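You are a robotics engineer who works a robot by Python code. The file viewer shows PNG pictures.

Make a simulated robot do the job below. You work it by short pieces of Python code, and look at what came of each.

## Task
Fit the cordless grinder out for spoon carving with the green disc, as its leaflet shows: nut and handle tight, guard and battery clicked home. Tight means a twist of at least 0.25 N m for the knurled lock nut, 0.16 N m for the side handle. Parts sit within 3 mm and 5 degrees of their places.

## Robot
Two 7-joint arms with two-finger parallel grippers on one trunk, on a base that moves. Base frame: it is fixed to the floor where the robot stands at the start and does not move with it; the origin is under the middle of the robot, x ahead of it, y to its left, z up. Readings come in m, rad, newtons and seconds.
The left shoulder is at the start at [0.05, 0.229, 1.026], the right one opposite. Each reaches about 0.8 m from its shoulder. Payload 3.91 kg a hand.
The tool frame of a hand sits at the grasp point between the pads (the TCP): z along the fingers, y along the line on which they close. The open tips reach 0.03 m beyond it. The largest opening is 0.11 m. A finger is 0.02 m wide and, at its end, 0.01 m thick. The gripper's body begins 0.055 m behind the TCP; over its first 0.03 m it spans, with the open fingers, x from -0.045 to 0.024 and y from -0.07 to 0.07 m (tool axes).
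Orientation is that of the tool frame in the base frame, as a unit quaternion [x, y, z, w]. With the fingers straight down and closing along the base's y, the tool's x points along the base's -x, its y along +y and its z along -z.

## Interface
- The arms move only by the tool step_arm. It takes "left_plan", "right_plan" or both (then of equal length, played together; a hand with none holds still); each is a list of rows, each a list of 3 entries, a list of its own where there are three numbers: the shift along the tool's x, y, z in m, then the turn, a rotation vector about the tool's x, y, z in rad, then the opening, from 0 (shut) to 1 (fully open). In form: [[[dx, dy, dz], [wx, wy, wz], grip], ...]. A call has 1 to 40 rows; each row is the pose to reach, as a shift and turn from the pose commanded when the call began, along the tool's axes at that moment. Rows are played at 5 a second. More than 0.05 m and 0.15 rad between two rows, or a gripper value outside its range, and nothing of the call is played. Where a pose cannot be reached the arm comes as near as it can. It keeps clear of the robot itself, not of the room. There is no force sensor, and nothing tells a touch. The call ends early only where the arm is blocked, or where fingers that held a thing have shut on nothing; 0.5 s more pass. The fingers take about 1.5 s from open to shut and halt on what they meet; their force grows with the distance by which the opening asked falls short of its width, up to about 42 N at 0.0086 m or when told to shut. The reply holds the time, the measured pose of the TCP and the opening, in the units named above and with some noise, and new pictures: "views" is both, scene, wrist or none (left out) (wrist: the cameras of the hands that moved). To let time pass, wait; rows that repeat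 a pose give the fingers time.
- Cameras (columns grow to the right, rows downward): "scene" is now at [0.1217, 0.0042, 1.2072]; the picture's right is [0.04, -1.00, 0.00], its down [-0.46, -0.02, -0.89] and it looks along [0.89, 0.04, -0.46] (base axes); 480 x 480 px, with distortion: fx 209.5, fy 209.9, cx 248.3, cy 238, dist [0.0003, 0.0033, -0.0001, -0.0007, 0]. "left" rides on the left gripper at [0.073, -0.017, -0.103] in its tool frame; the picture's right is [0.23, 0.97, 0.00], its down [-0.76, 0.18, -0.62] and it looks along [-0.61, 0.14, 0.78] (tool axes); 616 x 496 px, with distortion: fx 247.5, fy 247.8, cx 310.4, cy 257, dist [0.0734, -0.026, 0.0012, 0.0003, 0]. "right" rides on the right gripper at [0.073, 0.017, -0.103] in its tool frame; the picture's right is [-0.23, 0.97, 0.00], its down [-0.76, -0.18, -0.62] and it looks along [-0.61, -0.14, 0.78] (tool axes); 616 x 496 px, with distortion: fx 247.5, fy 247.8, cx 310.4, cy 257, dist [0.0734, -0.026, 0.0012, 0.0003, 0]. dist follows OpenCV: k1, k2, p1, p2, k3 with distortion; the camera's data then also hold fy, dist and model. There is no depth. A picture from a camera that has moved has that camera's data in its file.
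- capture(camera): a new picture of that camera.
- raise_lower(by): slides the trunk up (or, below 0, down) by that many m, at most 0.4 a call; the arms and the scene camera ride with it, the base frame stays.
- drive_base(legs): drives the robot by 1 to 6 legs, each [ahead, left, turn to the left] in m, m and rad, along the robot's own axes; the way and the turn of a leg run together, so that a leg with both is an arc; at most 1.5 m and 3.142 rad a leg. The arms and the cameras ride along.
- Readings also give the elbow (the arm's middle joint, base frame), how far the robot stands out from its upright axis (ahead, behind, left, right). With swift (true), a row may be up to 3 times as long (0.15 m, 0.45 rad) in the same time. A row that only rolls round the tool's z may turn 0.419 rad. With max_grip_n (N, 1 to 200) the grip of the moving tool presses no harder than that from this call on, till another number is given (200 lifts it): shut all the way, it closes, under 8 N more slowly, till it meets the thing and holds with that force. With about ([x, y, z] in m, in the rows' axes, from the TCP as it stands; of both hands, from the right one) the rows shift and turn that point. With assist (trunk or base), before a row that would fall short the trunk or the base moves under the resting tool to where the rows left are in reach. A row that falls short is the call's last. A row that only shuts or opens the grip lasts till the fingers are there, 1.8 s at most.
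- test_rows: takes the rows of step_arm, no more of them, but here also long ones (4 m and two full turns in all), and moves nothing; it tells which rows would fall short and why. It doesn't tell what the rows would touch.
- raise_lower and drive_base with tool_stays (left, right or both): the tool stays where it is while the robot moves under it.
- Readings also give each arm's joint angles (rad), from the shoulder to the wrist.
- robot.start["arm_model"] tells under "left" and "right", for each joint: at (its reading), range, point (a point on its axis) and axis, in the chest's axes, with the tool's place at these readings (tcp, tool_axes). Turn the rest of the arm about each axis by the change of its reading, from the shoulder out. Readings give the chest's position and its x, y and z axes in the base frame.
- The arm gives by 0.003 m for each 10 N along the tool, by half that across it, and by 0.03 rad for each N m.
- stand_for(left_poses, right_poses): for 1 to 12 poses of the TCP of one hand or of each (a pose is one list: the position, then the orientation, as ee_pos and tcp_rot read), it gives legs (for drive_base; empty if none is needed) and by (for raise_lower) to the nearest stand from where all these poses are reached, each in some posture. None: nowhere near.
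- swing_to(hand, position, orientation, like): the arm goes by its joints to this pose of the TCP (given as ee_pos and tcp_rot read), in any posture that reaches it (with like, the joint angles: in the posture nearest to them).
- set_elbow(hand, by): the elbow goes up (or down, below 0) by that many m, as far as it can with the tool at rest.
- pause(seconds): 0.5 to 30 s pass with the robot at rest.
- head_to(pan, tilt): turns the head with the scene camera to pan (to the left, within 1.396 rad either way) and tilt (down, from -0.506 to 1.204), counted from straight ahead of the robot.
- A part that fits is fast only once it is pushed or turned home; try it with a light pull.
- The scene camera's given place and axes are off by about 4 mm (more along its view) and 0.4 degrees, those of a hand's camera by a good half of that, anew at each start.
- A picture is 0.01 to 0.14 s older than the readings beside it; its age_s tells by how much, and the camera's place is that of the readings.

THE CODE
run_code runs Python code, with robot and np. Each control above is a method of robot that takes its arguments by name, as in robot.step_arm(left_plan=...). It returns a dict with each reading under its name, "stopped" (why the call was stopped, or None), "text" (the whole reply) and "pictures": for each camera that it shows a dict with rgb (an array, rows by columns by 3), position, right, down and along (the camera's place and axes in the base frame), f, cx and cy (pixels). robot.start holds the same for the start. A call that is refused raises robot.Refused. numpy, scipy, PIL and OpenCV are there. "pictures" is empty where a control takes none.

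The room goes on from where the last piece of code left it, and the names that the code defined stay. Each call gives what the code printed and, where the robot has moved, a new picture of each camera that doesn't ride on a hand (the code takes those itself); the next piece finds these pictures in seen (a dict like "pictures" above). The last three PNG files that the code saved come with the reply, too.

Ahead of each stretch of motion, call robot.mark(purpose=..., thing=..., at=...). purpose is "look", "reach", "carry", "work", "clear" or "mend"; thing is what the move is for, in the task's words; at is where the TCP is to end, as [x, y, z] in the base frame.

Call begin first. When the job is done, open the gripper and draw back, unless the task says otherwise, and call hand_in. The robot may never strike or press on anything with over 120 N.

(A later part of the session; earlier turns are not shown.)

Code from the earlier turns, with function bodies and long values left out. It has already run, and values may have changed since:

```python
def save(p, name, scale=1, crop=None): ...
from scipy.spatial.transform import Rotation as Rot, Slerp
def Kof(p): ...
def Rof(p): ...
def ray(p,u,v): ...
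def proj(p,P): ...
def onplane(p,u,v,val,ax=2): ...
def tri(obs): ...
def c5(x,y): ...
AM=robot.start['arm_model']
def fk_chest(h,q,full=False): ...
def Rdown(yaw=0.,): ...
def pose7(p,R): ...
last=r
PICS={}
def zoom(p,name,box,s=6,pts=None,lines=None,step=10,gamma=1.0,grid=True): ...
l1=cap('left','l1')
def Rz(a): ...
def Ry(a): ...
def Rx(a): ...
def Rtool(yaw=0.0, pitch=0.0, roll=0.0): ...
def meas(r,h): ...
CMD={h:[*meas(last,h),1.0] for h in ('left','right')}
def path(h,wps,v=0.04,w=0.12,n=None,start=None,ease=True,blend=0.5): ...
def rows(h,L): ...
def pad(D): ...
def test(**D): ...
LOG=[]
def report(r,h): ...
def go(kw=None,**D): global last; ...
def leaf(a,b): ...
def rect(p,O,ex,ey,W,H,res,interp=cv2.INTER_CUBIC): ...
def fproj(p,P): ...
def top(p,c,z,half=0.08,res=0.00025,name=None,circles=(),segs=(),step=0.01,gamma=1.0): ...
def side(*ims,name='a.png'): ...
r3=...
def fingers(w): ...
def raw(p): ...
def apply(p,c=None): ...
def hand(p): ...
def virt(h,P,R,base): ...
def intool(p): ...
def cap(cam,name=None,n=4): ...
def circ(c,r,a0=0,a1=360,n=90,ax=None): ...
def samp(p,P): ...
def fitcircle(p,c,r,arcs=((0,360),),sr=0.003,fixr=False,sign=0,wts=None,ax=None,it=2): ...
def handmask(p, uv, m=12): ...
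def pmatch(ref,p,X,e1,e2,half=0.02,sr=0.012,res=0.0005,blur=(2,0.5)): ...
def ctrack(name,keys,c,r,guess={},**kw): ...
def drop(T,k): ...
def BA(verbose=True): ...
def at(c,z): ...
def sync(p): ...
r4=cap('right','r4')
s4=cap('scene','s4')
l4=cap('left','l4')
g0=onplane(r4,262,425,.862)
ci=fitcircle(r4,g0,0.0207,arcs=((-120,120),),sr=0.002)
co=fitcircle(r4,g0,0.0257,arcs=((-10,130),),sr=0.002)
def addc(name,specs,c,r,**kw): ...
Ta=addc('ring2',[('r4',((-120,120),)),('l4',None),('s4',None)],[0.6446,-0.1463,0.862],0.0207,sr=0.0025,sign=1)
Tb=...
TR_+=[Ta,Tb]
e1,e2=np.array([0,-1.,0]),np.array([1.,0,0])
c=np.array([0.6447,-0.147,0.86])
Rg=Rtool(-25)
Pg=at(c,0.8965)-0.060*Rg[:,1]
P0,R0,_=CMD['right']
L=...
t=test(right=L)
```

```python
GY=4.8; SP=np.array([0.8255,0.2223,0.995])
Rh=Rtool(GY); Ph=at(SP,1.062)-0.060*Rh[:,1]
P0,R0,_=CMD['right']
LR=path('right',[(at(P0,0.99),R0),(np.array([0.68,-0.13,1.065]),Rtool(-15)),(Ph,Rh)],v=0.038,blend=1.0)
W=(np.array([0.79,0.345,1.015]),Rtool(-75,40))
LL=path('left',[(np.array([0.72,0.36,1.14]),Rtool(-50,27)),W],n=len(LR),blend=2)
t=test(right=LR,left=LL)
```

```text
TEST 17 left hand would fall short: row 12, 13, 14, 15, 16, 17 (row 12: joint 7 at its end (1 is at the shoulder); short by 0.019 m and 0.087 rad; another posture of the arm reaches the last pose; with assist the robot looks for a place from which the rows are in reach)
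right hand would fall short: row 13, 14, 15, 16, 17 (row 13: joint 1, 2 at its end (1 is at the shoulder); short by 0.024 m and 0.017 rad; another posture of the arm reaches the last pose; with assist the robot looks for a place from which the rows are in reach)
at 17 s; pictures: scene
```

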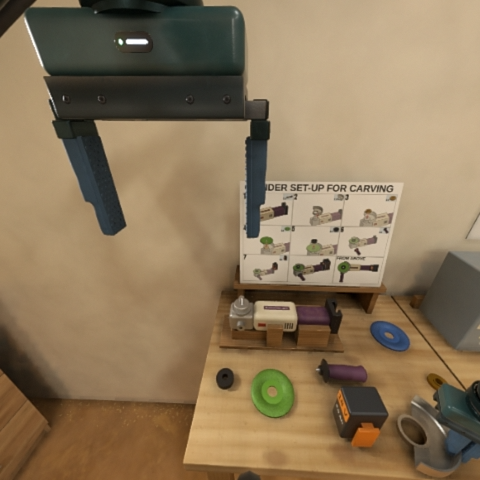

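```python
RNG=np.array(AM['left']['range'])
def chest(r=None):
    r=r or last; M=np.array(r['chest axes']).T; u,_,vt=np.linalg.svd(M); return np.array(r['chest position']),u@vt
def fk(h,q,ch=None):
    c,Rc=ch or chest(); P,R,pts=fk_chest(h,q,True); return c+Rc@P,Rc@R,np.array(pts)@Rc.T+c
# joint axes at zero posture
def axes0(h):
    _,R0=fk_chest(h,np.zeros(7)); A=[]
    for i in range(7):
        q=np.zeros(7);q[i]=.1; A.append(Rot.from_matrix(fk_chest(h,q)[1]@R0.T).as_rotvec()*10)
    return np.round(A)
AX={h:axes0(h) for h in AM}; print(AX)
def wrap(a): return (a+np.pi)%(2*np.pi)-np.pi
def ik_all(h,P,R,ch=None,n=72,lim=True):
    c,Rc=ch or chest(); P=Rc.T@(P-c); R=Rc.T@R; A=AX[h]
    S=np.array([.05,.229 if h=='left' else -.229,0]); Wr=P-0.19*R[:,2]-S; d=np.linalg.norm(Wr)
    a=np.array([.02,0,-.31]); b=np.array([-.02,0,-.30]); la,lb=np.linalg.norm(a),np.linalg.norm(b)
    cs=(d*d-la*la-lb*lb)/(2*la*lb)
    if abs(cs)>1: return np.zeros((0,7))
    q4=np.arccos(cs)+np.arctan(.02/.31)+np.arctan(.02/.3)
    R4=Rot.from_rotvec(A[3]*q4); w0=a+R4.apply(b); ax=np.cross(w0,Wr); Rb=Rot.from_rotvec(ax/np.linalg.norm(ax)*np.arctan2(np.linalg.norm(ax),w0@Wr))
    Rs=Rot.from_rotvec(np.linspace(-np.pi,np.pi,n,endpoint=False)[:,None]*Wr/d)*Rb
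    e=Rs.as_euler('YXZ'); Rw=(Rs*R4).inv()*Rot.from_matrix(R@np.diag([-1.,1,-1]))
    k6=int(np.argmax(abs(A[5]))); w=Rw.as_euler('ZXZ' if k6==0 else 'ZYZ'); out=[]
    for E in (e,np.c_[e[:,0]+np.pi,np.pi-e[:,1],e[:,2]+np.pi]):
        for Wv in (w,np.c_[w[:,0]+np.pi,-w[:,1],w[:,2]+np.pi]):
            out.append(wrap(np.c_[E*[A[0][1],A[1][0],A[2][2]],np.full(n,q4),Wv*[A[4][2],A[5][k6],A[6][2]]]))
    Q=np.vstack(out)
    return Q[((Q>=RNG[:,0])&(Q<=RNG[:,1])).all(1)] if lim else Q
def margin(Q): return np.minimum(Q-RNG[:,0],RNG[:,1]-Q).min(-1)
def show(h,P,R,ch=None,n=24):
    for q in ik_all(h,P,R,ch,n):
        f=fk(h,q,ch); print(np.round(q,2),'m %.2f'%margin(q),'elbow',np.round(f[2][3],2),'err %.4f'%np.linalg.norm(f[0]-P))
print('right hover');show('right',Ph,Rh)
print('right spindle');show('right',at(SP,1.0),Rh)
print('left wait');show('left',*W)
print('left disc');show('left',at(SP,1.01),Rtool(-85))
```

```text
{'left': array([[ 0., -1., -0.],
       [ 1., -0.,  0.],
       [-0.,  0.,  1.],
       [-0., -1., -0.],
       [-0., -0.,  1.],
       [ 0., -1., -0.],
       [-0.,  0.,  1.]]), 'right': array([[-0., -1., -0.],
       [-1.,  0., -0.],
       [-0., -0., -1.],
       [ 0., -1.,  0.],
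       [ 0., -0., -1.],
       [ 0., -1.,  0.],
       [ 0., -0., -1.]])}
right hover
[ 2.17 -0.08 -2.51  1.18  2.62 -1.13  0.68] m 0.05 elbow [ 0.62 -0.02  1.36] err 0.0002
[ 2.07  0.03 -2.3   1.18  2.36 -1.22  0.8 ] m 0.27 elbow [ 0.64 -0.05  1.34] err 0.0002
[ 1.95  0.11 -2.07  1.18  2.11 -1.33  0.9 ] m 0.50 elbow [ 0.65 -0.07  1.31] err 0.0002
[ 1.82  0.16 -1.83  1.18  1.89 -1.47  0.96] m 0.54 elbow [ 0.66 -0.09  1.28] err 0.0001
[ 1.68  0.18 -1.59  1.18  1.67 -1.61  0.99] m 0.39 elbow [ 0.67 -0.09  1.24] err 0.0001
[ 1.53  0.17 -1.34  1.18  1.45 -1.76  0.99] m 0.25 elbow [ 0.67 -0.09  1.2 ] err 0.0001
[ 1.4   0.12 -1.11  1.18  1.23 -1.9   0.95] m 0.10 elbow [ 0.67 -0.07  1.16] err 0.0001
[ 2.17 -0.08 -2.51  1.18 -0.52  1.13 -2.46] m 0.05 elbow [ 0.62 -0.02  1.36] err 0.0002
[ 2.07  0.03 -2.3   1.18 -0.79  1.22 -2.34] m 0.27 elbow [ 0.64 -0.05  1.34] err 0.0002
[ 1.95  0.11 -2.07  1.18 -1.03  1.33 -2.24] m 0.50 elbow [ 0.65 -0.07  1.31] err 0.0001
[ 1.82  0.16 -1.83  1.18 -1.26  1.47 -2.18] m 0.54 elbow [ 0.66 -0.09  1.28] err 0.0001
[ 1.68  0.18 -1.59  1.18 -1.47  1.61 -2.15] m 0.39 elbow [ 0.67 -0.09  1.24] err 0.0001
[ 1.53  0.17 -1.34  1.18 -1.69  1.76 -2.15] m 0.25 elbow [ 0.67 -0.09  1.2 ] err 0.0001
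[ 1.4   0.12 -1.11  1.18 -1.92  1.9  -2.19] m 0.10 elbow [ 0.67 -0.07  1.16] err 0.0001
right spindle
[ 1.97 -0.2  -2.44  1.01  2.5  -1.12  0.79] m 0.13 elbow [0.64 0.02 1.31] err 0.0002
[ 1.87 -0.12 -2.22  1.01  2.23 -1.21  0.89] m 0.28 elbow [ 0.65 -0.    1.28] err 0.0002
[ 1.77 -0.05 -2.    1.01  1.98 -1.32  0.96] m 0.35 elbow [ 0.66 -0.02  1.26] err 0.0001
[ 1.65 -0.01 -1.77  1.01  1.75 -1.44  1.  ] m 0.39 elbow [ 0.67 -0.03  1.23] err 0.0001
[ 1.53 -0.   -1.54  1.01  1.52 -1.57  1.01] m 0.40 elbow [ 0.67 -0.03  1.19] err 0.0001
[ 1.4  -0.02 -1.32  1.01  1.29 -1.7   0.98] m 0.31 elbow [ 0.66 -0.03  1.16] err 0.0001
[ 1.29 -0.07 -1.09  1.01  1.05 -1.81  0.93] m 0.19 elbow [ 0.66 -0.02  1.13] err 0.0001
[ 1.18 -0.14 -0.87  1.01  0.8  -1.92  0.85] m 0.09 elbow [ 0.64 -0.    1.1 ] err 0.0001
[ 1.1  -0.23 -0.66  1.01  0.53 -2.    0.74] m 0.01 elbow [0.63 0.02 1.08] err 0.0001
[ 1.97 -0.2  -2.44  1.01 -0.64  1.12 -2.35] m 0.13 elbow [0.64 0.02 1.31] err 0.0002
[ 1.87 -0.12 -2.22  1.01 -0.91  1.21 -2.25] m 0.28 elbow [ 0.65 -0.    1.28] err 0.0001
[ 1.77 -0.05 -2.    1.01 -1.16  1.32 -2.18] m 0.35 elbow [ 0.66 -0.02  1.26] err 0.0001
[ 1.65 -0.01 -1.77  1.01 -1.39  1.44 -2.14] m 0.39 elbow [ 0.67 -0.03  1.23] err 0.0001
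[ 1.53 -0.   -1.54  1.01 -1.62  1.57 -2.14] m 0.40 elbow [ 0.67 -0.03  1.19] err 0.0001
[ 1.4  -0.02 -1.32  1.01 -1.85  1.7  -2.16] m 0.31 elbow [ 0.66 -0.03  1.16] err 0.0001
[ 1.29 -0.07 -1.09  1.01 -2.09  1.81 -2.21] m 0.19 elbow [ 0.66 -0.02  1.13] err 0.0001
[ 1.18 -0.14 -0.87  1.01 -2.34  1.92 -2.29] m 0.09 elbow [ 0.64 -0.    1.1 ] err 0.0001
[ 1.1  -0.23 -0.66  1.01 -2.61  2.   -2.4 ] m 0.01 elbow [0.63 0.02 1.08] err 0.0001
left wait
[ 0.66  0.3  -0.12  1.65  1.09 -1.89 -0.85] m 0.12 elbow [0.52 0.48 0.98] err 0.0001
[ 0.71  0.48 -0.32  1.65  1.29 -1.71 -0.78] m 0.30 elbow [0.51 0.53 1.01] err 0.0001
[ 0.8   0.66 -0.56  1.65  1.46 -1.51 -0.74] m 0.49 elbow [0.5  0.57 1.04] err 0.0001
[ 0.96  0.8  -0.85  1.65  1.64 -1.32 -0.74] m 0.69 elbow [0.5  0.6  1.09] err 0.0001
[ 1.21  0.9  -1.21  1.65  1.82 -1.13 -0.77] m 0.86 elbow [0.5  0.62 1.14] err 0.0001
[ 1.52  0.93 -1.64  1.65  2.04 -0.94 -0.85] m 0.83 elbow [0.51 0.63 1.19] err 0.0001
[ 1.81  0.88 -2.05  1.65  2.31 -0.78 -0.99] m 0.52 elbow [0.52 0.62 1.25] err 0.0002
[ 2.03  0.76 -2.39  1.65  2.66 -0.66 -1.23] m 0.17 elbow [0.53 0.6  1.3 ] err 0.0002
[ 0.66  0.3  -0.12  1.65 -2.05  1.89  2.29] m 0.12 elbow [0.52 0.48 0.98] err 0.0002
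[ 0.71  0.48 -0.32  1.65 -1.86  1.71  2.36] m 0.30 elbow [0.51 0.53 1.01] err 0.0001
[ 0.8   0.66 -0.56  1.65 -1.68  1.51  2.4 ] m 0.49 elbow [0.5  0.57 1.04] err 0.0001
[ 0.96  0.8  -0.85  1.65 -1.51  1.32  2.41] m 0.60 elbow [0.5  0.6  1.09] err 0.0001
[ 1.21  0.9  -1.21  1.65 -1.32  1.13  2.37] m 0.63 elbow [0.5  0.62 1.14] err 0.0001
[ 1.52  0.93 -1.64  1.65 -1.11  0.94  2.29] m 0.71 elbow [0.51 0.63 1.19] err 0.0001
[ 1.81  0.88 -2.05  1.65 -0.84  0.78  2.15] m 0.52 elbow [0.52 0.62 1.25] err 0.0001
[ 2.03  0.76 -2.39  1.65 -0.48  0.66  1.91] m 0.17 elbow [0.53 0.6  1.3 ] err 0.0001
[-1.11  2.38  0.75  1.65  2.66 -0.66 -1.23] m 0.04 elbow [0.53 0.6  1.3 ] err 0.0002
[-1.11  2.38  0.75  1.65 -0.48  0.66  1.91] m 0.04 elbow [0.53 0.6  1.3 ] err 0.0001
[-0.97  2.54  0.48  1.65 -0.05  0.61  1.6 ] m 0.03 elbow [0.54 0.56 1.34] err 0.0001
left disc
[ 1.18  0.09 -0.91  1.22  0.94 -1.96 -0.69] m 0.05 elbow [0.62 0.41 1.1 ] err 0.0001
[ 1.3   0.17 -1.14  1.22  1.18 -1.83 -0.61] m 0.18 elbow [0.62 0.43 1.13] err 0.0001
[ 1.45  0.21 -1.38  1.22  1.4  -1.68 -0.57] m 0.33 elbow [0.63 0.45 1.17] err 0.0001
[ 1.6   0.22 -1.63  1.22  1.61 -1.53 -0.56] m 0.48 elbow [0.63 0.45 1.21] err 0.0001
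[ 1.75  0.19 -1.88  1.22  1.83 -1.38 -0.58] m 0.59 elbow [0.63 0.44 1.25] err 0.0002
[ 1.88  0.13 -2.12  1.22  2.06 -1.24 -0.64] m 0.45 elbow [0.62 0.42 1.29] err 0.0002
[ 2.    0.04 -2.34  1.22  2.31 -1.11 -0.74] m 0.22 elbow [0.61 0.4  1.32] err 0.0002
[ 2.09 -0.07 -2.56  1.22  2.59 -1.01 -0.87] m 0.01 elbow [0.6  0.37 1.34] err 0.0002
[ 1.18  0.09 -0.91  1.22 -2.2   1.96  2.45] m 0.05 elbow [0.62 0.41 1.1 ] err 0.0001
[ 1.3   0.17 -1.14  1.22 -1.96  1.83  2.53] m 0.18 elbow [0.62 0.43 1.13] err 0.0001
[ 1.45  0.21 -1.38  1.22 -1.74  1.68  2.57] m 0.33 elbow [0.63 0.45 1.17] err 0.0001
[ 1.6   0.22 -1.63  1.22 -1.53  1.53  2.58] m 0.42 elbow [0.63 0.45 1.21] err 0.0000
[ 1.75  0.19 -1.88  1.22 -1.31  1.38  2.56] m 0.44 elbow [0.63 0.44 1.25] err 0.0000
[ 1.88  0.13 -2.12  1.22 -1.08  1.24  2.5 ] m 0.45 elbow [0.62 0.42 1.29] err 0.0000
[ 2.    0.04 -2.34  1.22 -0.83  1.11  2.41] m 0.22 elbow [0.61 0.4  1.32] err 0.0000
[ 2.09 -0.07 -2.56  1.22 -0.56  1.01  2.27] m 0.01 elbow [0.6  0.37 1.34] err 0.0001
at 17 s; pictures: none, as the robot has not moved
```

```python
def near(h,P,R,q0,ch=None,n=360):
    Q=ik_all(h,P,R,ch,n)
    return None if len(Q)==0 else Q[np.argmin(((Q-np.array(q0))**2).sum(1))]
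def swingsim(h,q0,q1,ch=None,n=11):
    for s in np.linspace(0,1,n):
        P,R,pts=fk(h,np.array(q0)*(1-s)+np.array(q1)*s,ch); print('%.1f'%s,np.round(P,3),'z',np.round(R[:,2],2),'y',np.round(R[:,1],2),'elbow',np.round(pts[3],2))
qR=np.array(last['right_joint angles']); qL=np.array(last['left_joint angles'])
Pl=np.array([0.615,-0.195,1.06]); q0=near('right',Pl,Rtool(-15),qR); print(q0)
q1=near('right',Ph,Rh,[1.68,.18,-1.59,1.18,-1.47,1.61,-2.15]); swingsim('right',q0,q1)
print('left'); q1l=near('left',*W,[1.21,.9,-1.21,1.65,1.82,-1.13,-.77]); swingsim('left',qL,q1l)
W2=(np.array([0.745,0.33,1.02]),Rtool(-55,42,-30))
show('left',*W2)
test(left=path('left',[W2]))
```

```text
[ 0.159   2.0613 -0.2312  2.314  -1.2317  1.2154 -2.2179]
0.0 [ 0.615 -0.195  1.06 ] z [-0. -0. -1.] y [ 0.26  0.97 -0.  ] elbow [ 0.38 -0.35  1.35]
0.1 [ 0.641 -0.203  1.048] z [ 0.04  0.15 -0.99] y [0.36 0.92 0.15] elbow [ 0.38 -0.38  1.29]
0.2 [ 0.668 -0.198  1.03 ] z [ 0.06  0.28 -0.96] y [0.42 0.87 0.28] elbow [ 0.39 -0.39  1.24]
0.3 [ 0.698 -0.177  1.011] z [ 0.05  0.39 -0.92] y [0.44 0.82 0.37] elbow [ 0.42 -0.38  1.19]
0.4 [ 0.728 -0.141  0.995] z [ 0.01  0.47 -0.88] y [0.42 0.8  0.43] elbow [ 0.46 -0.37  1.15]
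0.5 [ 0.757 -0.092  0.986] z [-0.05  0.51 -0.86] y [0.38 0.81 0.46] elbow [ 0.51 -0.34  1.12]
0.6 [ 0.781 -0.036  0.986] z [-0.11  0.5  -0.86] y [0.3  0.84 0.45] elbow [ 0.56 -0.3   1.12]
0.7 [0.8   0.021 0.995] z [-0.16  0.43 -0.89] y [0.21 0.89 0.4 ] elbow [ 0.6  -0.26  1.13]
0.8 [0.813 0.076 1.01 ] z [-0.16  0.32 -0.93] y [0.1  0.95 0.31] elbow [ 0.64 -0.21  1.16]
0.9 [0.823 0.123 1.032] z [-0.11  0.17 -0.98] y [-0.01  0.98  0.17] elbow [ 0.66 -0.15  1.19]
1.0 [0.831 0.163 1.062] z [-0. -0. -1.] y [-0.08  1.   -0.  ] elbow [ 0.67 -0.09  1.24]
left
0.0 [0.57  0.23  1.339] z [ 0. -0. -1.] y [-0.08  1.   -0.  ] elbow [0.55 0.49 1.39]
0.1 [0.547 0.186 1.342] z [-0.32 -0.35 -0.88] y [-0.19  0.93 -0.3 ] elbow [0.56 0.51 1.36]
0.2 [0.54  0.155 1.38 ] z [-0.54 -0.64 -0.54] y [-0.46  0.77 -0.45] elbow [0.57 0.53 1.33]
0.3 [0.57  0.143 1.434] z [-0.55 -0.83 -0.1 ] y [-0.76  0.55 -0.35] elbow [0.57 0.54 1.31]
0.4 [0.641 0.154 1.475] z [-0.33 -0.9   0.3 ] y [-0.94  0.34 -0.02] elbow [0.57 0.55 1.28]
0.5 [0.736 0.184 1.475] z [ 0.05 -0.86  0.5 ] y [-0.88  0.19  0.43] elbow [0.57 0.57 1.25]
0.6 [0.831 0.225 1.424] z [ 0.46 -0.77  0.45] y [-0.57  0.14  0.81] elbow [0.56 0.58 1.22]
0.7 [0.894 0.268 1.326] z [ 0.73 -0.67  0.17] y [-0.07  0.16  0.98] elbow [0.55 0.59 1.2 ]
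0.8 [0.908 0.304 1.206] z [ 0.76 -0.6  -0.23] y [0.44 0.22 0.87] elbow [0.54 0.6  1.18]
0.9 [0.869 0.328 1.094] z [ 0.55 -0.59 -0.59] y [0.82 0.27 0.5 ] elbow [0.52 0.61 1.16]
1.0 [0.79  0.345 1.015] z [ 0.17 -0.62 -0.77] y [0.97 0.26 0.  ] elbow [0.5  0.62 1.14]
[ 0.45  0.06  0.06  2.04  0.75 -1.98 -0.1 ] m 0.02 elbow [0.48 0.41 0.93] err 0.0001
[ 0.45  0.28 -0.08  2.04  0.93 -1.81  0.06] m 0.19 elbow [0.47 0.47 0.94] err 0.0001
[ 0.49  0.5  -0.24  2.04  1.08 -1.62  0.18] m 0.39 elbow [0.46 0.53 0.97] err 0.0001
[ 0.57  0.71 -0.43  2.04  1.21 -1.42  0.28] m 0.47 elbow [0.46 0.58 1.01] err 0.0001
[ 0.74  0.89 -0.7   2.04  1.32 -1.2   0.35] m 0.47 elbow [0.46 0.62 1.06] err 0.0001
[ 1.04  1.03 -1.09  2.04  1.43 -0.98  0.39] m 0.47 elbow [0.46 0.65 1.13] err 0.0001
[ 1.48  1.08 -1.61  2.04  1.55 -0.75  0.42] m 0.47 elbow [0.47 0.65 1.19] err 0.0001
[ 1.9   1.02 -2.12  2.04  1.7  -0.53  0.4 ] m 0.44 elbow [0.48 0.64 1.25] err 0.0001
[ 2.18  0.87 -2.49  2.04  1.96 -0.31  0.26] m 0.07 elbow [0.49 0.62 1.31] err 0.0002
[ 0.49  0.5  -0.24  2.04 -2.06  1.62 -2.96] m 0.04 elbow [0.46 0.53 0.97] err 0.0001
[ 0.57  0.71 -0.43  2.04 -1.93  1.42 -2.87] m 0.14 elbow [0.46 0.58 1.01] err 0.0001
[ 0.74  0.89 -0.7   2.04 -1.82  1.2  -2.8 ] m 0.21 elbow [0.46 0.62 1.06] err 0.0001
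[ 1.04  1.03 -1.09  2.04 -1.71  0.98 -2.75] m 0.25 elbow [0.46 0.65 1.13] err 0.0000
[ 1.48  1.08 -1.61  2.04 -1.59  0.75 -2.72] m 0.28 elbow [0.47 0.65 1.19] err 0.0001
[ 1.9   1.02 -2.12  2.04 -1.44  0.53 -2.74] m 0.26 elbow [0.48 0.64 1.25] err 0.0001
[ 2.18  0.87 -2.49  2.04 -1.18  0.31 -2.89] m 0.07 elbow [0.49 0.62 1.31] err 0.0001
[-0.96  2.27  0.65  2.04  1.96 -0.31  0.26] m 0.19 elbow [0.49 0.62 1.31] err 0.0002
[-0.81  2.47  0.4   2.04  2.84 -0.14 -0.51] m 0.02 elbow [0.5  0.58 1.36] err 0.0002
[-0.96  2.27  0.65  2.04 -1.18  0.31 -2.89] m 0.12 elbow [0.49 0.62 1.31] err 0.0001
[-0.81  2.47  0.4   2.04 -0.3   0.14  2.63] m 0.10 elbow [0.5  0.58 1.36] err 0.0001
TEST 12 every row is in reach
at 17 s; pictures: scene
```

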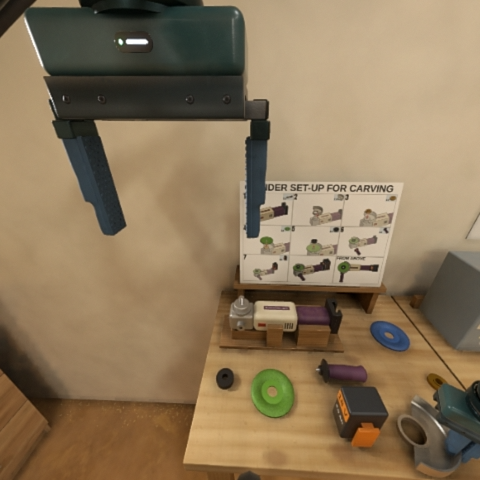

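```python
Pl=np.array([0.62,-0.195,1.10]); 
for qq in ([0.3,2.1,-0.2,2.3,-1.2,1.3,-2.2],[-0.3,1.8,0.3,2.3,-1.5,1.6,-2.0]):
    q0=near('right',Pl,Rtool(-15),qq); print(q0)
    q1=near('right',at(Ph,1.10),Rh,[2.05,.11,-2.07,1.18,-1.03,1.4,-2.24]); print(q1); swingsim('right',q0,q1)
```

```text
[ 0.213   2.0619 -0.1401  2.264  -1.1347  1.3429 -2.2481]
[ 2.0135  0.1034 -2.0499  1.1457 -0.9864  1.4021 -2.2653]
0.0 [ 0.62  -0.195  1.1  ] z [-0. -0. -1.] y [ 0.26  0.97 -0.  ] elbow [ 0.37 -0.35  1.35]
0.1 [ 0.642 -0.198  1.084] z [ 0.03  0.22 -0.97] y [0.37 0.91 0.22] elbow [ 0.37 -0.38  1.29]
0.2 [ 0.668 -0.184  1.064] z [ 0.03  0.41 -0.91] y [0.41 0.82 0.39] elbow [ 0.39 -0.39  1.23]
0.3 [ 0.697 -0.151  1.045] z [-0.01  0.56 -0.83] y [0.42 0.75 0.51] elbow [ 0.43 -0.38  1.18]
0.4 [ 0.726 -0.101  1.032] z [-0.08  0.65 -0.76] y [0.39 0.72 0.57] elbow [ 0.48 -0.36  1.15]
0.5 [ 0.75  -0.042  1.028] z [-0.17  0.67 -0.72] y [0.34 0.73 0.6 ] elbow [ 0.53 -0.33  1.14]
0.6 [0.767 0.018 1.03 ] z [-0.25  0.63 -0.74] y [0.26 0.78 0.57] elbow [ 0.58 -0.29  1.15]
0.7 [0.779 0.073 1.037] z [-0.3   0.53 -0.8 ] y [0.15 0.85 0.5 ] elbow [ 0.63 -0.24  1.18]
0.8 [0.791 0.116 1.048] z [-0.28  0.38 -0.88] y [0.04 0.92 0.38] elbow [ 0.65 -0.19  1.23]
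0.9 [0.807 0.145 1.066] z [-0.18  0.2  -0.96] y [-0.05  0.98  0.21] elbow [ 0.66 -0.13  1.28]
1.0 [0.831 0.163 1.1  ] z [-0. -0. -1.] y [-0.08  1.   -0.  ] elbow [ 0.65 -0.07  1.33]
[ 0.0533  1.5495  0.2868  2.264  -1.3649  1.8446 -2.0833]
[ 2.0135  0.1034 -2.0499  1.1457 -0.9864  1.4021 -2.2653]
0.0 [ 0.62  -0.195  1.1  ] z [-0. -0. -1.] y [ 0.26  0.97 -0.  ] elbow [ 0.4  -0.39  1.2 ]
0.1 [ 0.64  -0.177  1.078] z [-0.05  0.23 -0.97] y [0.3  0.93 0.2 ] elbow [ 0.42 -0.38  1.16]
0.2 [ 0.665 -0.143  1.06 ] z [-0.1   0.41 -0.9 ] y [0.3  0.88 0.37] elbow [ 0.44 -0.37  1.12]
0.3 [ 0.69  -0.095  1.049] z [-0.18  0.54 -0.82] y [0.28 0.83 0.49] elbow [ 0.48 -0.35  1.1 ]
0.4 [ 0.712 -0.039  1.046] z [-0.26  0.6  -0.76] y [0.23 0.8  0.55] elbow [ 0.53 -0.32  1.09]
0.5 [0.728 0.021 1.048] z [-0.34  0.59 -0.73] y [0.17 0.8  0.57] elbow [ 0.57 -0.28  1.1 ]
0.6 [0.738 0.077 1.051] z [-0.4   0.53 -0.75] y [0.09 0.83 0.55] elbow [ 0.62 -0.24  1.13]
0.7 [0.748 0.122 1.053] z [-0.4   0.43 -0.81] y [0.01 0.88 0.47] elbow [ 0.65 -0.2   1.17]
0.8 [0.763 0.152 1.056] z [-0.34  0.3  -0.89] y [-0.06  0.94  0.34] elbow [ 0.66 -0.16  1.22]
0.9 [0.791 0.165 1.068] z [-0.21  0.16 -0.97] y [-0.1   0.98  0.18] elbow [ 0.66 -0.11  1.27]
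1.0 [0.831 0.163 1.1  ] z [-0. -0. -1.] y [-0.08  1.   -0.  ] elbow [ 0.65 -0.07  1.33]
at 17 s; pictures: none, as the robot has not moved
```

```python
model=[circ(at(SP,.965),.026),circ(at(SP,.99),.061,185,365),circ(at(SP,.995),.007),np.array([[.79,.22,.925],[.68,.21,.925]]),circ([.683,.13,.855],.05)]
ims=[]
for W2 in [(np.array([0.765,0.35,1.025]),Rtool(-55,42,-30)),(np.array([0.75,0.34,1.03]),Rtool(-35,40,-15))]:
    v=virt('left',*W2,l1); print(v['position'],W2[1].T, near('left',*W2,[1.5,1,-1.6,2,-1.5,.8,-2.7]))
    ims.append(zoom(v,None,(0,0,616,496),1.2,lines=model,grid=False))
side(*ims)
```

```text
[0.6621 0.4095 1.0653] [[-0.7787  0.2404 -0.5795]
 [ 0.4963  0.8011 -0.3346]
 [ 0.3838 -0.5481 -0.7431]] [ 1.4951  1.0815 -1.6057  1.9492 -1.4818  0.7699 -2.8569]
[0.636  0.3775 1.0669] [[-0.7546  0.2124 -0.6209]
 [ 0.3916  0.905  -0.1664]
 [ 0.5265 -0.3687 -0.766 ]] [ 1.4899  1.0696 -1.5816  2.1459 -1.9681  0.8891 -2.3685]
at 17 s; pictures: a.png
```

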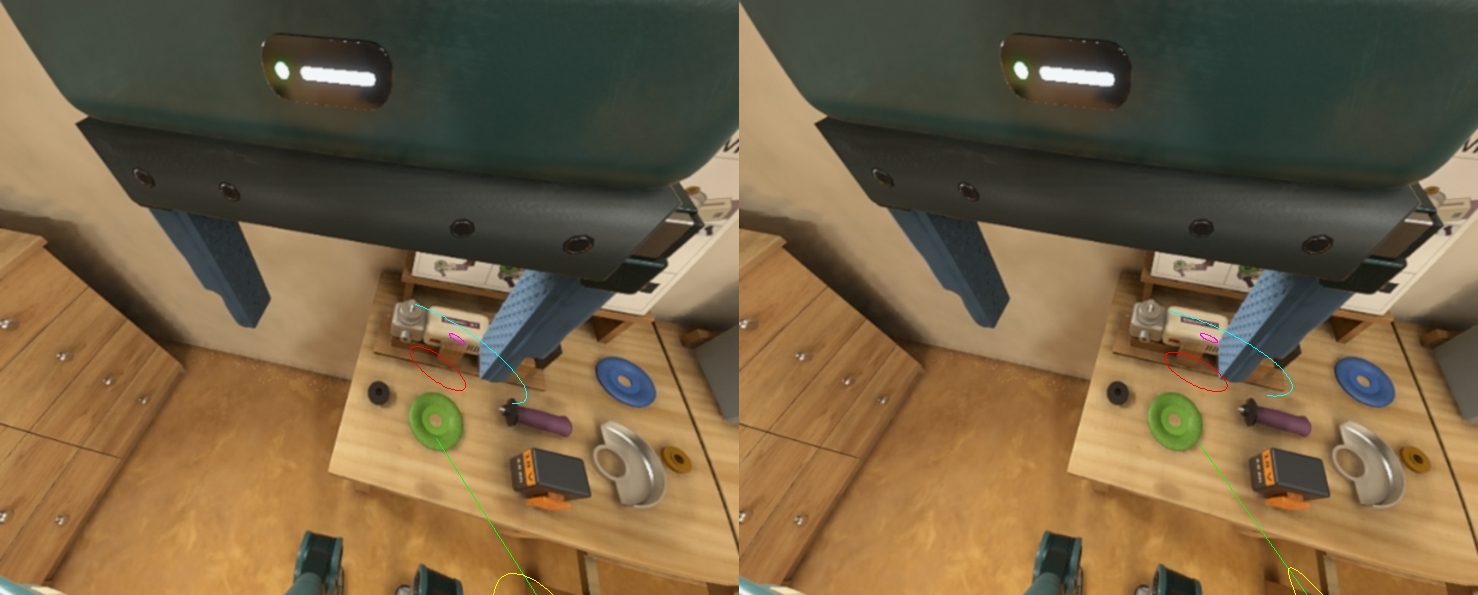

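```python
def swing(h,P,R,like=None):
    global last
    r=robot.swing_to(hand=h,position=[float(x) for x in P],orientation=[float(x) for x in Rot.from_matrix(R).as_quat()],**({} if like is None else {'like':[float(x) for x in like]}))
    last=r; LOG.append(r); CMD[h][0],CMD[h][1]=np.array(P),R; report(r,h); return r
W2=(np.array([0.765,0.345,1.02]),Rtool(-52,42,-30))
Pl=np.array([0.63,-0.19,1.12])
LL=path('left',[W2],v=0.042)
LR=path('right',[(at(P0,0.96),R0),(Pl,Rtool(-15))],n=len(LL),blend=1.0)
t=test(right=LR,left=LL)
if 'every row' in t['text']:
    robot.mark(purpose="carry", thing="guard", at=at(Ph,1.0).tolist())
    go(right=LR,left=LL)
    q1=near('right',at(Ph,1.115),Rh,[1.9,.15,-1.8,1.18,-1.25,1.55,-2.2])
    swingsim('right',last['right_joint angles'],q1)
    r6=cap('right','r6'); l6=cap('left','l6')
    zoom(r6,'a.png',(0,170,616,496),2.5,step=20); zoom(l6,'b.png',(0,170,616,496),2.5,step=20)
```

```text
TEST 12 every row is in reach
right t 19.9 pos [ 0.627  -0.1883  1.1212] err mm [-3.   1.7  1.2] rot err(base) mrad [ 1.7 -2.2 -1.1] open 0.0045 
   q [ 0.159  2.11  -0.04   2.22  -1.059  1.358 -2.26 ] elbow [ 0.3769 -0.3442  1.3652] chest [0.2945 0.1451 1.2044] stopped None
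left t 19.9 pos [0.7638 0.3474 1.0204] err mm [-1.2  2.4  0.4] rot err(base) mrad [-1.7  1.  -0.6] open 0.1101 
   q [ 1.449  1.075 -1.567  1.976 -1.585  0.768 -2.737] elbow [0.4684 0.6553 1.1857] chest [0.2945 0.1451 1.2044] stopped None
0.0 [ 0.629 -0.188  1.121] z [ 0.  0. -1.] y [0.26 0.97 0.  ] elbow [ 0.38 -0.35  1.36]
0.1 [ 0.65  -0.205  1.111] z [ 0.05  0.2  -0.98] y [0.38 0.9  0.2 ] elbow [ 0.37 -0.37  1.31]
0.2 [ 0.675 -0.204  1.091] z [ 0.07  0.37 -0.93] y [0.43 0.83 0.36] elbow [ 0.38 -0.39  1.25]
0.3 [ 0.704 -0.183  1.069] z [ 0.05  0.51 -0.86] y [0.45 0.76 0.48] elbow [ 0.42 -0.39  1.19]
0.4 [ 0.735 -0.143  1.051] z [-0.01  0.6  -0.8 ] y [0.43 0.72 0.54] elbow [ 0.46 -0.37  1.16]
0.5 [ 0.763 -0.088  1.043] z [-0.09  0.64 -0.76] y [0.38 0.73 0.57] elbow [ 0.51 -0.34  1.14]
0.6 [ 0.786 -0.026  1.043] z [-0.17  0.61 -0.77] y [0.3  0.78 0.55] elbow [ 0.57 -0.3   1.14]
0.7 [0.8   0.036 1.051] z [-0.23  0.53 -0.82] y [0.19 0.85 0.49] elbow [ 0.62 -0.25  1.16]
0.8 [0.81  0.09  1.065] z [-0.23  0.39 -0.89] y [0.08 0.92 0.38] elbow [ 0.65 -0.2   1.2 ]
0.9 [0.819 0.132 1.085] z [-0.15  0.2  -0.97] y [-0.03  0.98  0.21] elbow [ 0.66 -0.14  1.25]
1.0 [0.831 0.163 1.115] z [-0. -0. -1.] y [-0.08  1.   -0.  ] elbow [ 0.66 -0.08  1.3 ]
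at 20 s; pictures: scene, a.png, b.png
```

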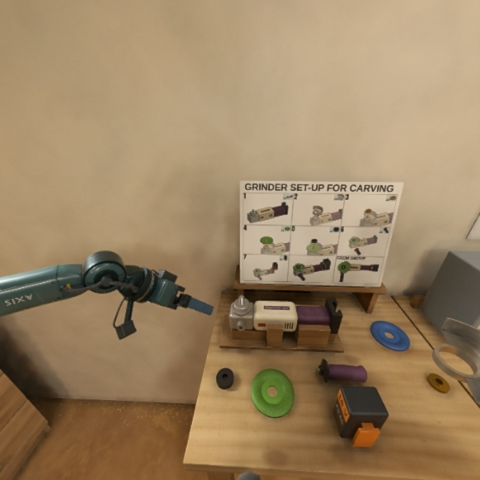

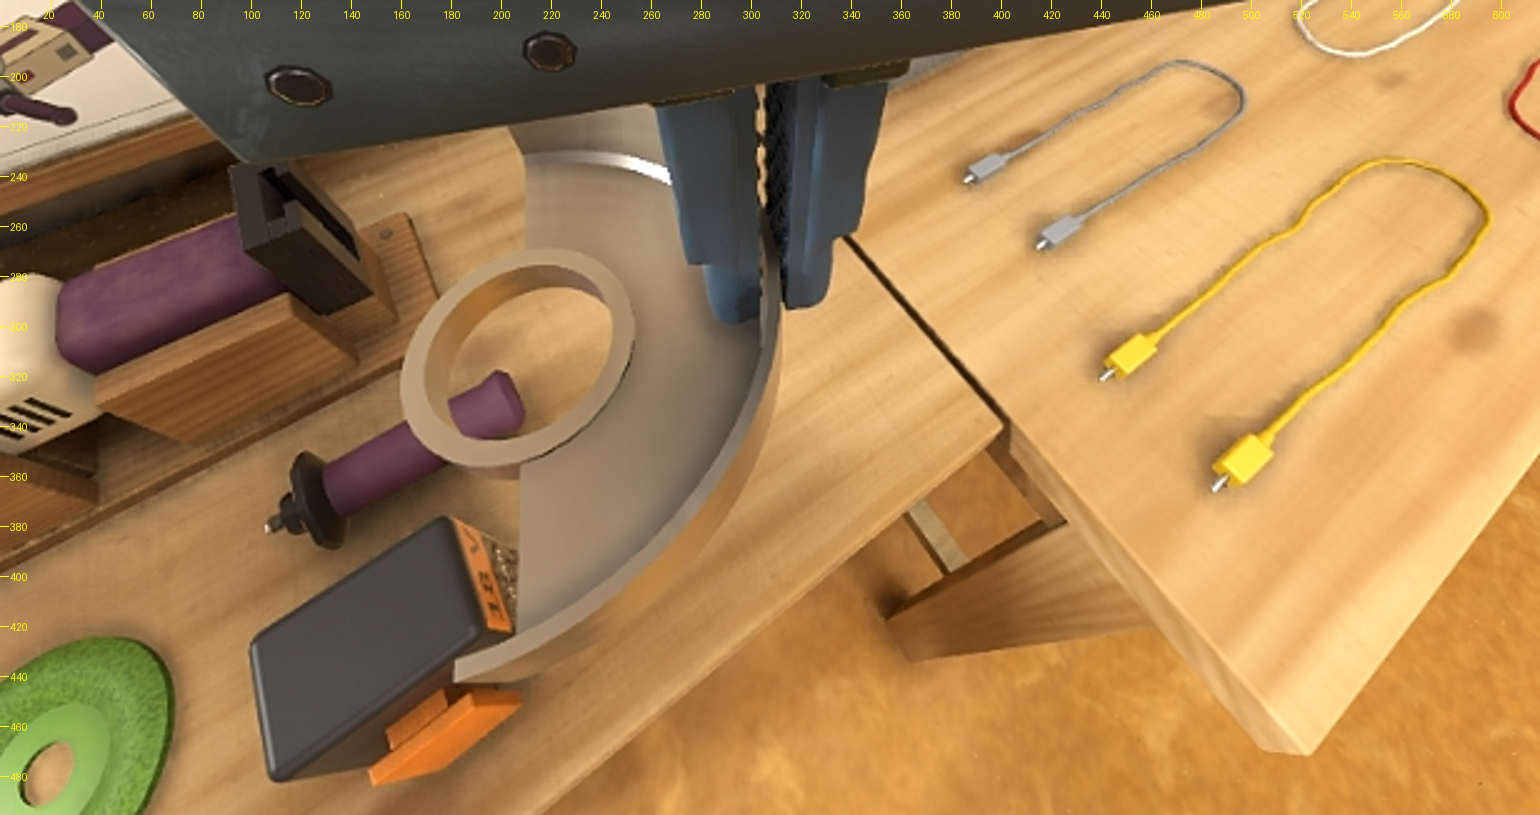

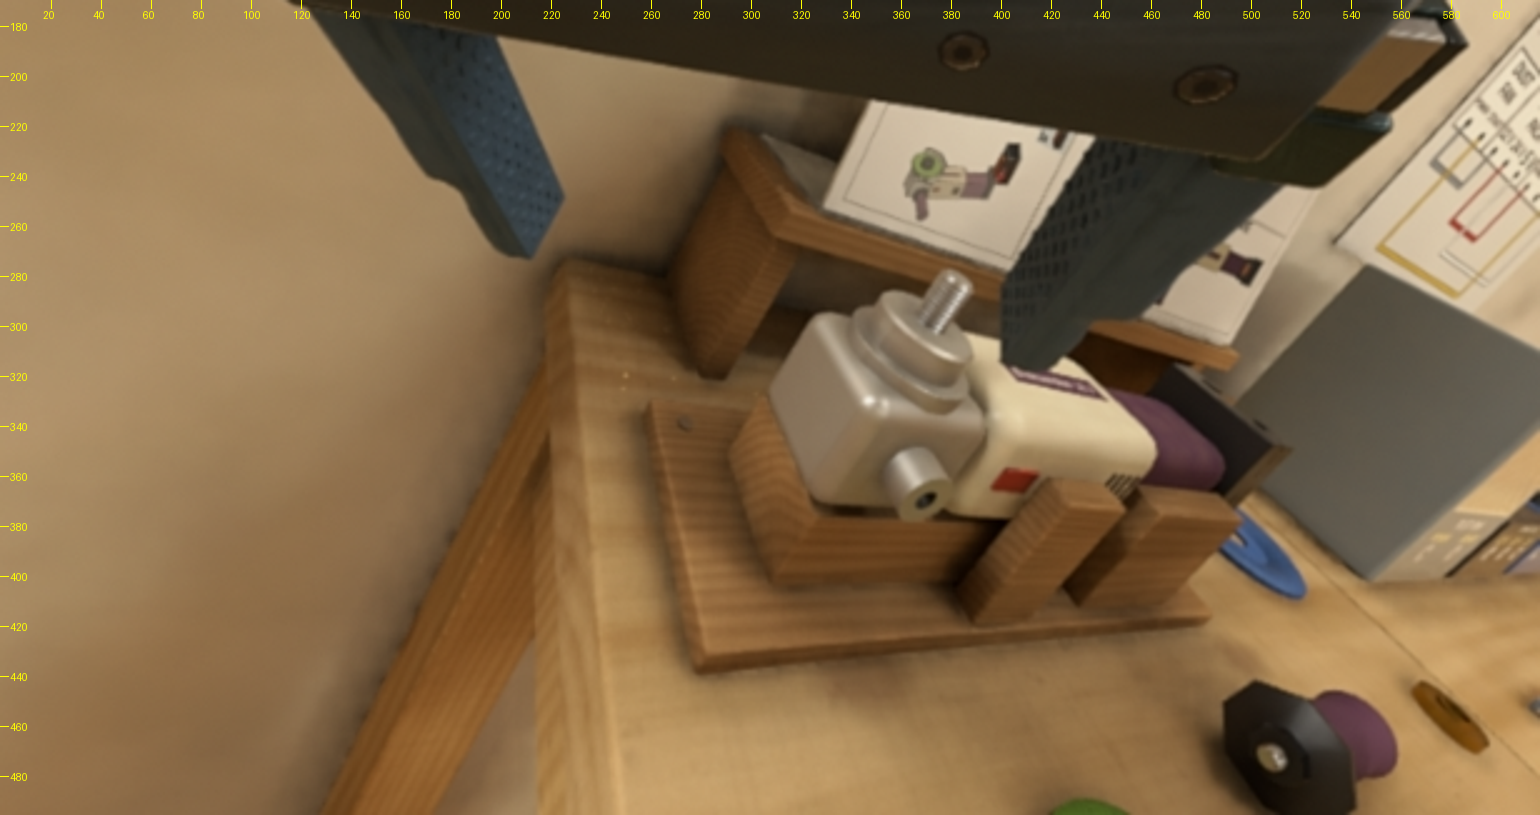

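```python
s6=cap('scene','s6')
swing('right',at(Ph,1.11),Rh,q1)
r7=cap('right','r7'); l7=cap('left','l7'); s7=cap('scene','s7'); print(hand(r7))
zoom(r7,'a.png',(0,170,616,496),2.8,step=20); zoom(l7,'b.png',(0,170,616,496),2.5,step=20)
```

```text
Traceback (most recent call last):
  File "code27", line 3, in <module>
    swing('right',at(Ph,1.11),Rh,q1)
    ~~~~~^^^^^^^^^^^^^^^^^^^^^^^^^^^
  File "code26", line 4, in swing
    r=robot.swing_to(hand=h,position=[float(x) for x in P],orientation=[float(x) for x in Rot.from_matrix(R).as_quat()],**({} if like is None else {'like':[float(x) for x in like]}))
Refused: it found no way there; nothing moved
at 20 s; pictures: scene
```

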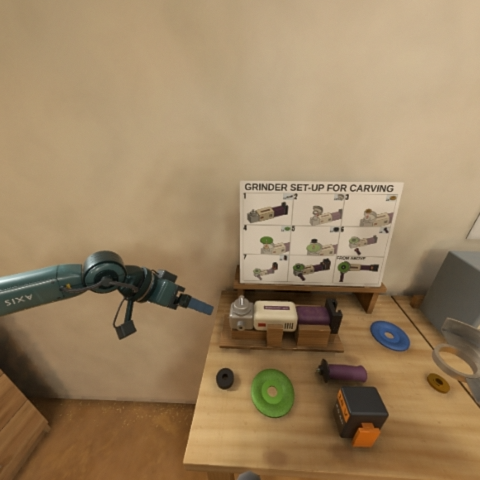

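```python
qR=np.array(last['right_joint angles'])
gpts=np.vstack([circ([0,.06,.047],.026,n=12),circ([0,.06,.04],.062,180,360,n=9)])
for Pt in ([0.8305,0.1625,1.08],[0.79,0.14,1.075],[0.76,0.1,1.075],[0.73,0.02,1.08]):
    for q in ik_all('right',np.array(Pt),Rh,n=24):
        if q[5]<0 or margin(q)<0.15: continue
        F=[fk('right',qR*(1-s)+q*s) for s in np.linspace(0,1,21)]
        G=np.vstack([f[0]+gpts@f[1].T for f in F])
        print(Pt,np.round(q,2),'min z %.3f'%min(f[0][2] for f in F),'guard min %.3f'%G[:,2].min(),'over grinder %.3f'%(G[G[:,0]>0.79][:,2].min() if (G[:,0]>0.79).any() else 9))
```

```text
[0.8305, 0.1625, 1.08] [ 2.1   0.03 -2.29  1.17 -0.77  1.25 -2.35] min z 1.029 guard min 0.990 over grinder 0.990
[0.8305, 0.1625, 1.08] [ 1.99  0.11 -2.06  1.17 -1.01  1.37 -2.25] min z 1.028 guard min 0.992 over grinder 0.992
[0.8305, 0.1625, 1.08] [ 1.85  0.16 -1.82  1.17 -1.23  1.5  -2.19] min z 1.026 guard min 0.988 over grinder 0.988
[0.8305, 0.1625, 1.08] [ 1.71  0.18 -1.58  1.17 -1.45  1.64 -2.16] min z 1.023 guard min 0.985 over grinder 0.985
[0.8305, 0.1625, 1.08] [ 1.57  0.16 -1.33  1.17 -1.67  1.79 -2.15] min z 1.020 guard min 0.981 over grinder 0.981
[0.79, 0.14, 1.075] [ 2.21  0.11 -2.33  1.44 -0.77  1.14 -2.26] min z 1.049 guard min 1.007 over grinder 1.011
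[0.79, 0.14, 1.075] [ 2.07  0.22 -2.11  1.44 -1.01  1.27 -2.14] min z 1.049 guard min 1.012 over grinder 1.016
[0.79, 0.14, 1.075] [ 1.91  0.28 -1.87  1.44 -1.22  1.43 -2.07] min z 1.043 guard min 1.006 over grinder 1.007
[0.79, 0.14, 1.075] [ 1.74  0.31 -1.61  1.44 -1.41  1.6  -2.02] min z 1.037 guard min 0.998 over grinder 0.999
[0.79, 0.14, 1.075] [ 1.56  0.3  -1.36  1.44 -1.61  1.77 -2.01] min z 1.030 guard min 0.991 over grinder 0.992
[0.76, 0.1, 1.075] [ 2.33  0.21 -2.41  1.66 -0.76  1.04 -2.26] min z 1.056 guard min 1.014 over grinder 1.035
[0.76, 0.1, 1.075] [ 2.18  0.33 -2.19  1.66 -0.99  1.19 -2.12] min z 1.061 guard min 1.020 over grinder 1.026
[0.76, 0.1, 1.075] [ 2.    0.42 -1.94  1.66 -1.19  1.37 -2.02] min z 1.054 guard min 1.017 over grinder 1.027
[0.76, 0.1, 1.075] [ 1.79  0.47 -1.67  1.66 -1.37  1.56 -1.97] min z 1.047 guard min 1.009 over grinder 1.017
[0.76, 0.1, 1.075] [ 1.58  0.46 -1.39  1.66 -1.54  1.75 -1.94] min z 1.041 guard min 1.001 over grinder 1.007
[0.73, 0.02, 1.08] [ 2.38  0.51 -2.39  1.9  -0.96  1.1  -2.21] min z 1.063 guard min 1.023 over grinder 9.000
[0.73, 0.02, 1.08] [ 2.19  0.65 -2.13  1.9  -1.15  1.29 -2.09] min z 1.063 guard min 1.027 over grinder 9.000
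[0.73, 0.02, 1.08] [ 1.94  0.73 -1.81  1.9  -1.31  1.49 -2.02] min z 1.058 guard min 1.020 over grinder 9.000
[0.73, 0.02, 1.08] [ 1.66  0.74 -1.46  1.9  -1.46  1.71 -1.98] min z 1.055 guard min 1.015 over grinder 9.000
at 20 s; pictures: none, as the robot has not moved
```

```python
for Pt,q in (([0.79,0.14,1.08],[2.0,.25,-1.99,1.44,-1.1,1.35,-2.1]),([0.76,0.1,1.08],[2.0,.42,-1.94,1.66,-1.19,1.37,-2.02]),([0.73,0.02,1.08],[1.94,.73,-1.81,1.9,-1.31,1.49,-2.02])):
    try:
        swing('right',np.array(Pt),Rh,q); break
    except robot.Refused as e: print(Pt,e)
r7=cap('right','r7'); l7=cap('left','l7'); s7=cap('scene','s7'); print(hand(r7))
zoom(r7,'a.png',(0,170,616,496),2.8,step=20); zoom(l7,'b.png',(0,170,616,496),2.5,step=20)
```

```text
[0.79, 0.14, 1.08] it found no way there; nothing moved
[0.76, 0.1, 1.08] it found no way there; nothing moved
[0.73, 0.02, 1.08] it found no way there; nothing moved
(array([ 0.6274, -0.1892,  1.1211]), array([[-0.9654,  0.2608,  0.001 ],
       [ 0.2608,  0.9654,  0.002 ],
       [-0.0004,  0.0021, -1.    ]]))
at 20 s; pictures: scene, a.png, b.png
```

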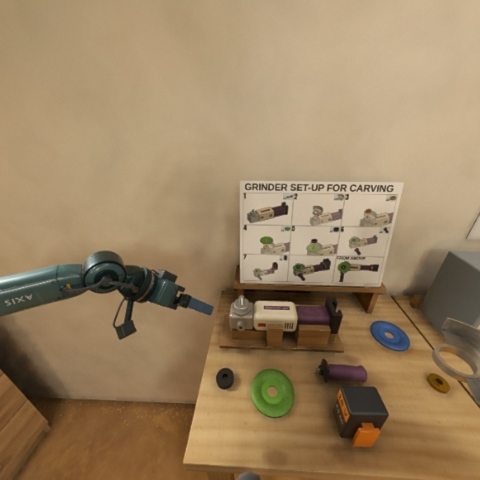

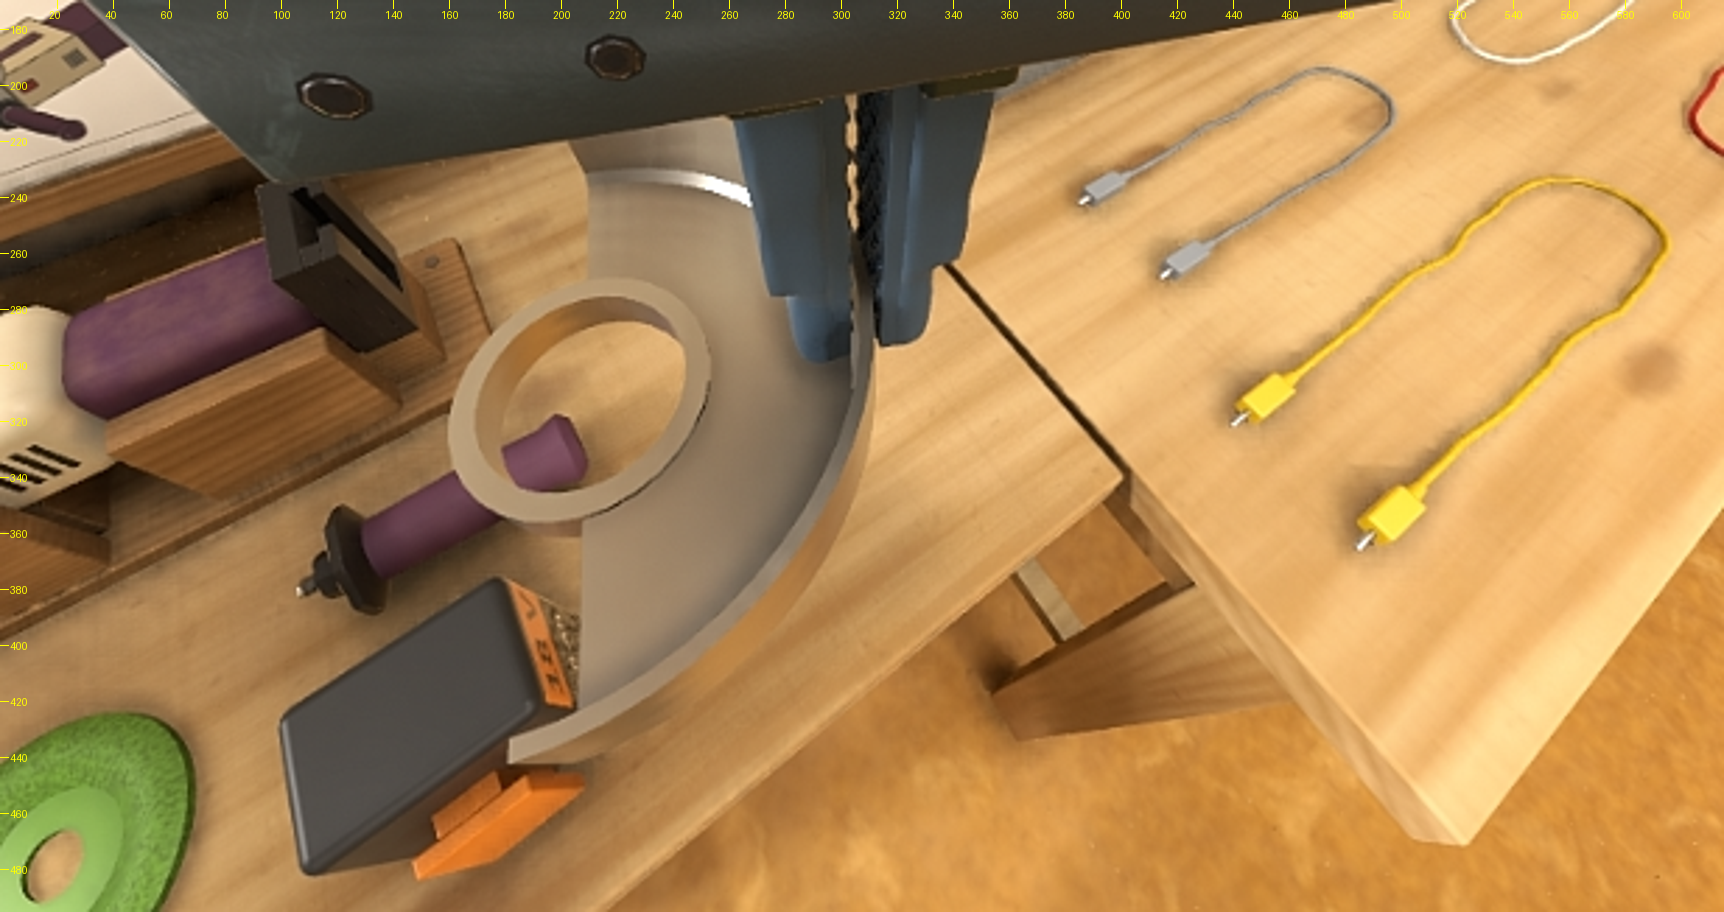

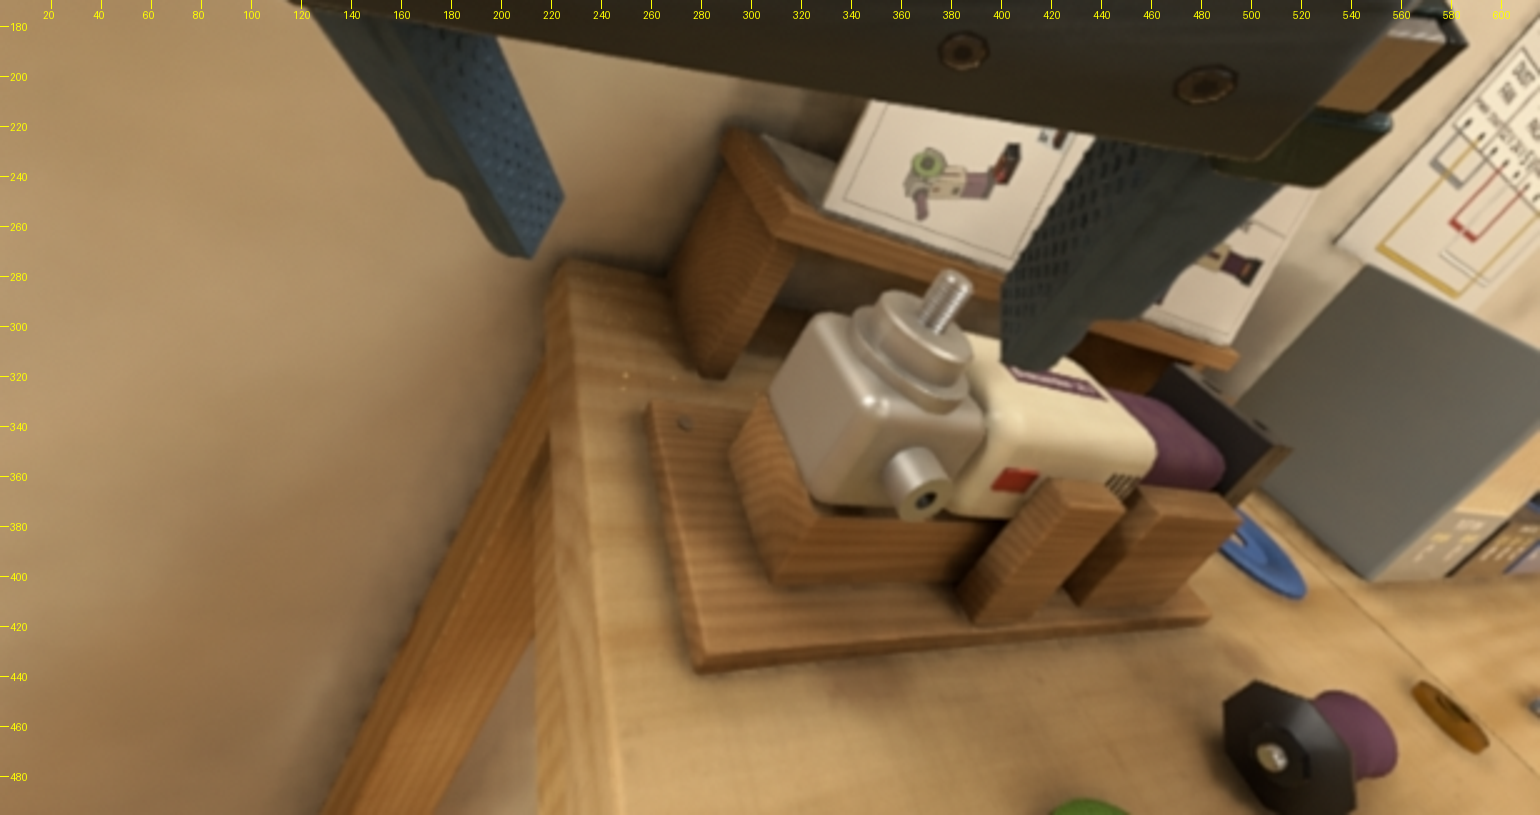

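```python
P,R=hand(r7)
for q in ik_all('right',P,R,n=48):
    if q[5]>0: print(np.round(q,2),np.round(fk('right',q)[2][3],3))
sync(r7)
test(right=path('right',[(at(Ph,1.065),Rh)]))
test(right=path('right',[(np.array([0.7,0.1,1.12]),Rh),(at(Ph,1.065),Rh)]))
test(right=path('right',[(np.array([0.75,-0.2,1.06]),Rh),(at(Ph,1.065),Rh)]))
```

```text
[ 2.92  1.48 -2.56  2.22 -1.28  1.8  -2.08] [ 0.411 -0.384  1.238]
[ 1.23  1.5  -0.81  2.22 -1.32  1.91 -2.05] [ 0.424 -0.384  1.205]
[ 2.74 -0.34  2.37  2.22  0.66  0.96  2.38] [0.485 0.021 1.471]
[ 2.82 -0.26  2.45  2.22  0.53  0.89  2.5 ] [ 0.468 -0.005  1.487]
[ 2.89 -0.16  2.53  2.22  0.38  0.84  2.64] [ 0.452 -0.033  1.498]
[ 0.11  2.45 -0.19  2.22 -0.81  1.07 -2.49] [ 0.372 -0.279  1.442]
[ 0.13  2.34 -0.14  2.22 -0.91  1.16 -2.4 ] [ 0.371 -0.304  1.419]
[ 0.15  2.23 -0.1   2.22 -0.99  1.26 -2.33] [ 0.372 -0.326  1.393]
[ 0.17  2.11 -0.05  2.22 -1.06  1.36 -2.26] [ 0.376 -0.346  1.364]
[ 0.17  2.    0.01  2.22 -1.12  1.46 -2.21] [ 0.381 -0.361  1.334]
[ 0.16  1.88  0.08  2.22 -1.18  1.57 -2.16] [ 0.389 -0.373  1.302]
[ 0.09  1.77  0.21  2.22 -1.23  1.68 -2.12] [ 0.399 -0.381  1.27 ]
[-0.23  1.66  0.59  2.22 -1.28  1.8  -2.08] [ 0.41  -0.384  1.237]
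sync right [-2.6  0.8  1.1] [ 2.  -0.9 -2. ]
TEST 13 right hand would fall short: row 9, 10, 11, 12, 13 (row 9: joint 1, 2 at its end (1 is at the shoulder); short by 0.022 m and 0.017 rad; another posture of the arm reaches the last pose; with assist the robot looks for a place from which the rows are in reach)
TEST 14 right hand would fall short: row 9, 10, 11, 12, 13, 14 (row 9: joint 1, 2 at its end (1 is at the shoulder); short by 0.025 m and 0.017 rad; another posture of the arm reaches the last pose; with assist the robot looks for a place from which the rows are in reach)
TEST 15 right hand would fall short: row 11, 12, 13, 14, 15 (row 11: joint 1, 2 at its end (1 is at the shoulder); short by 0.025 m and 0.0 rad; another posture of the arm reaches the last pose; with assist the robot looks for a place from which the rows are in reach)
at 20 s; pictures: scene
```

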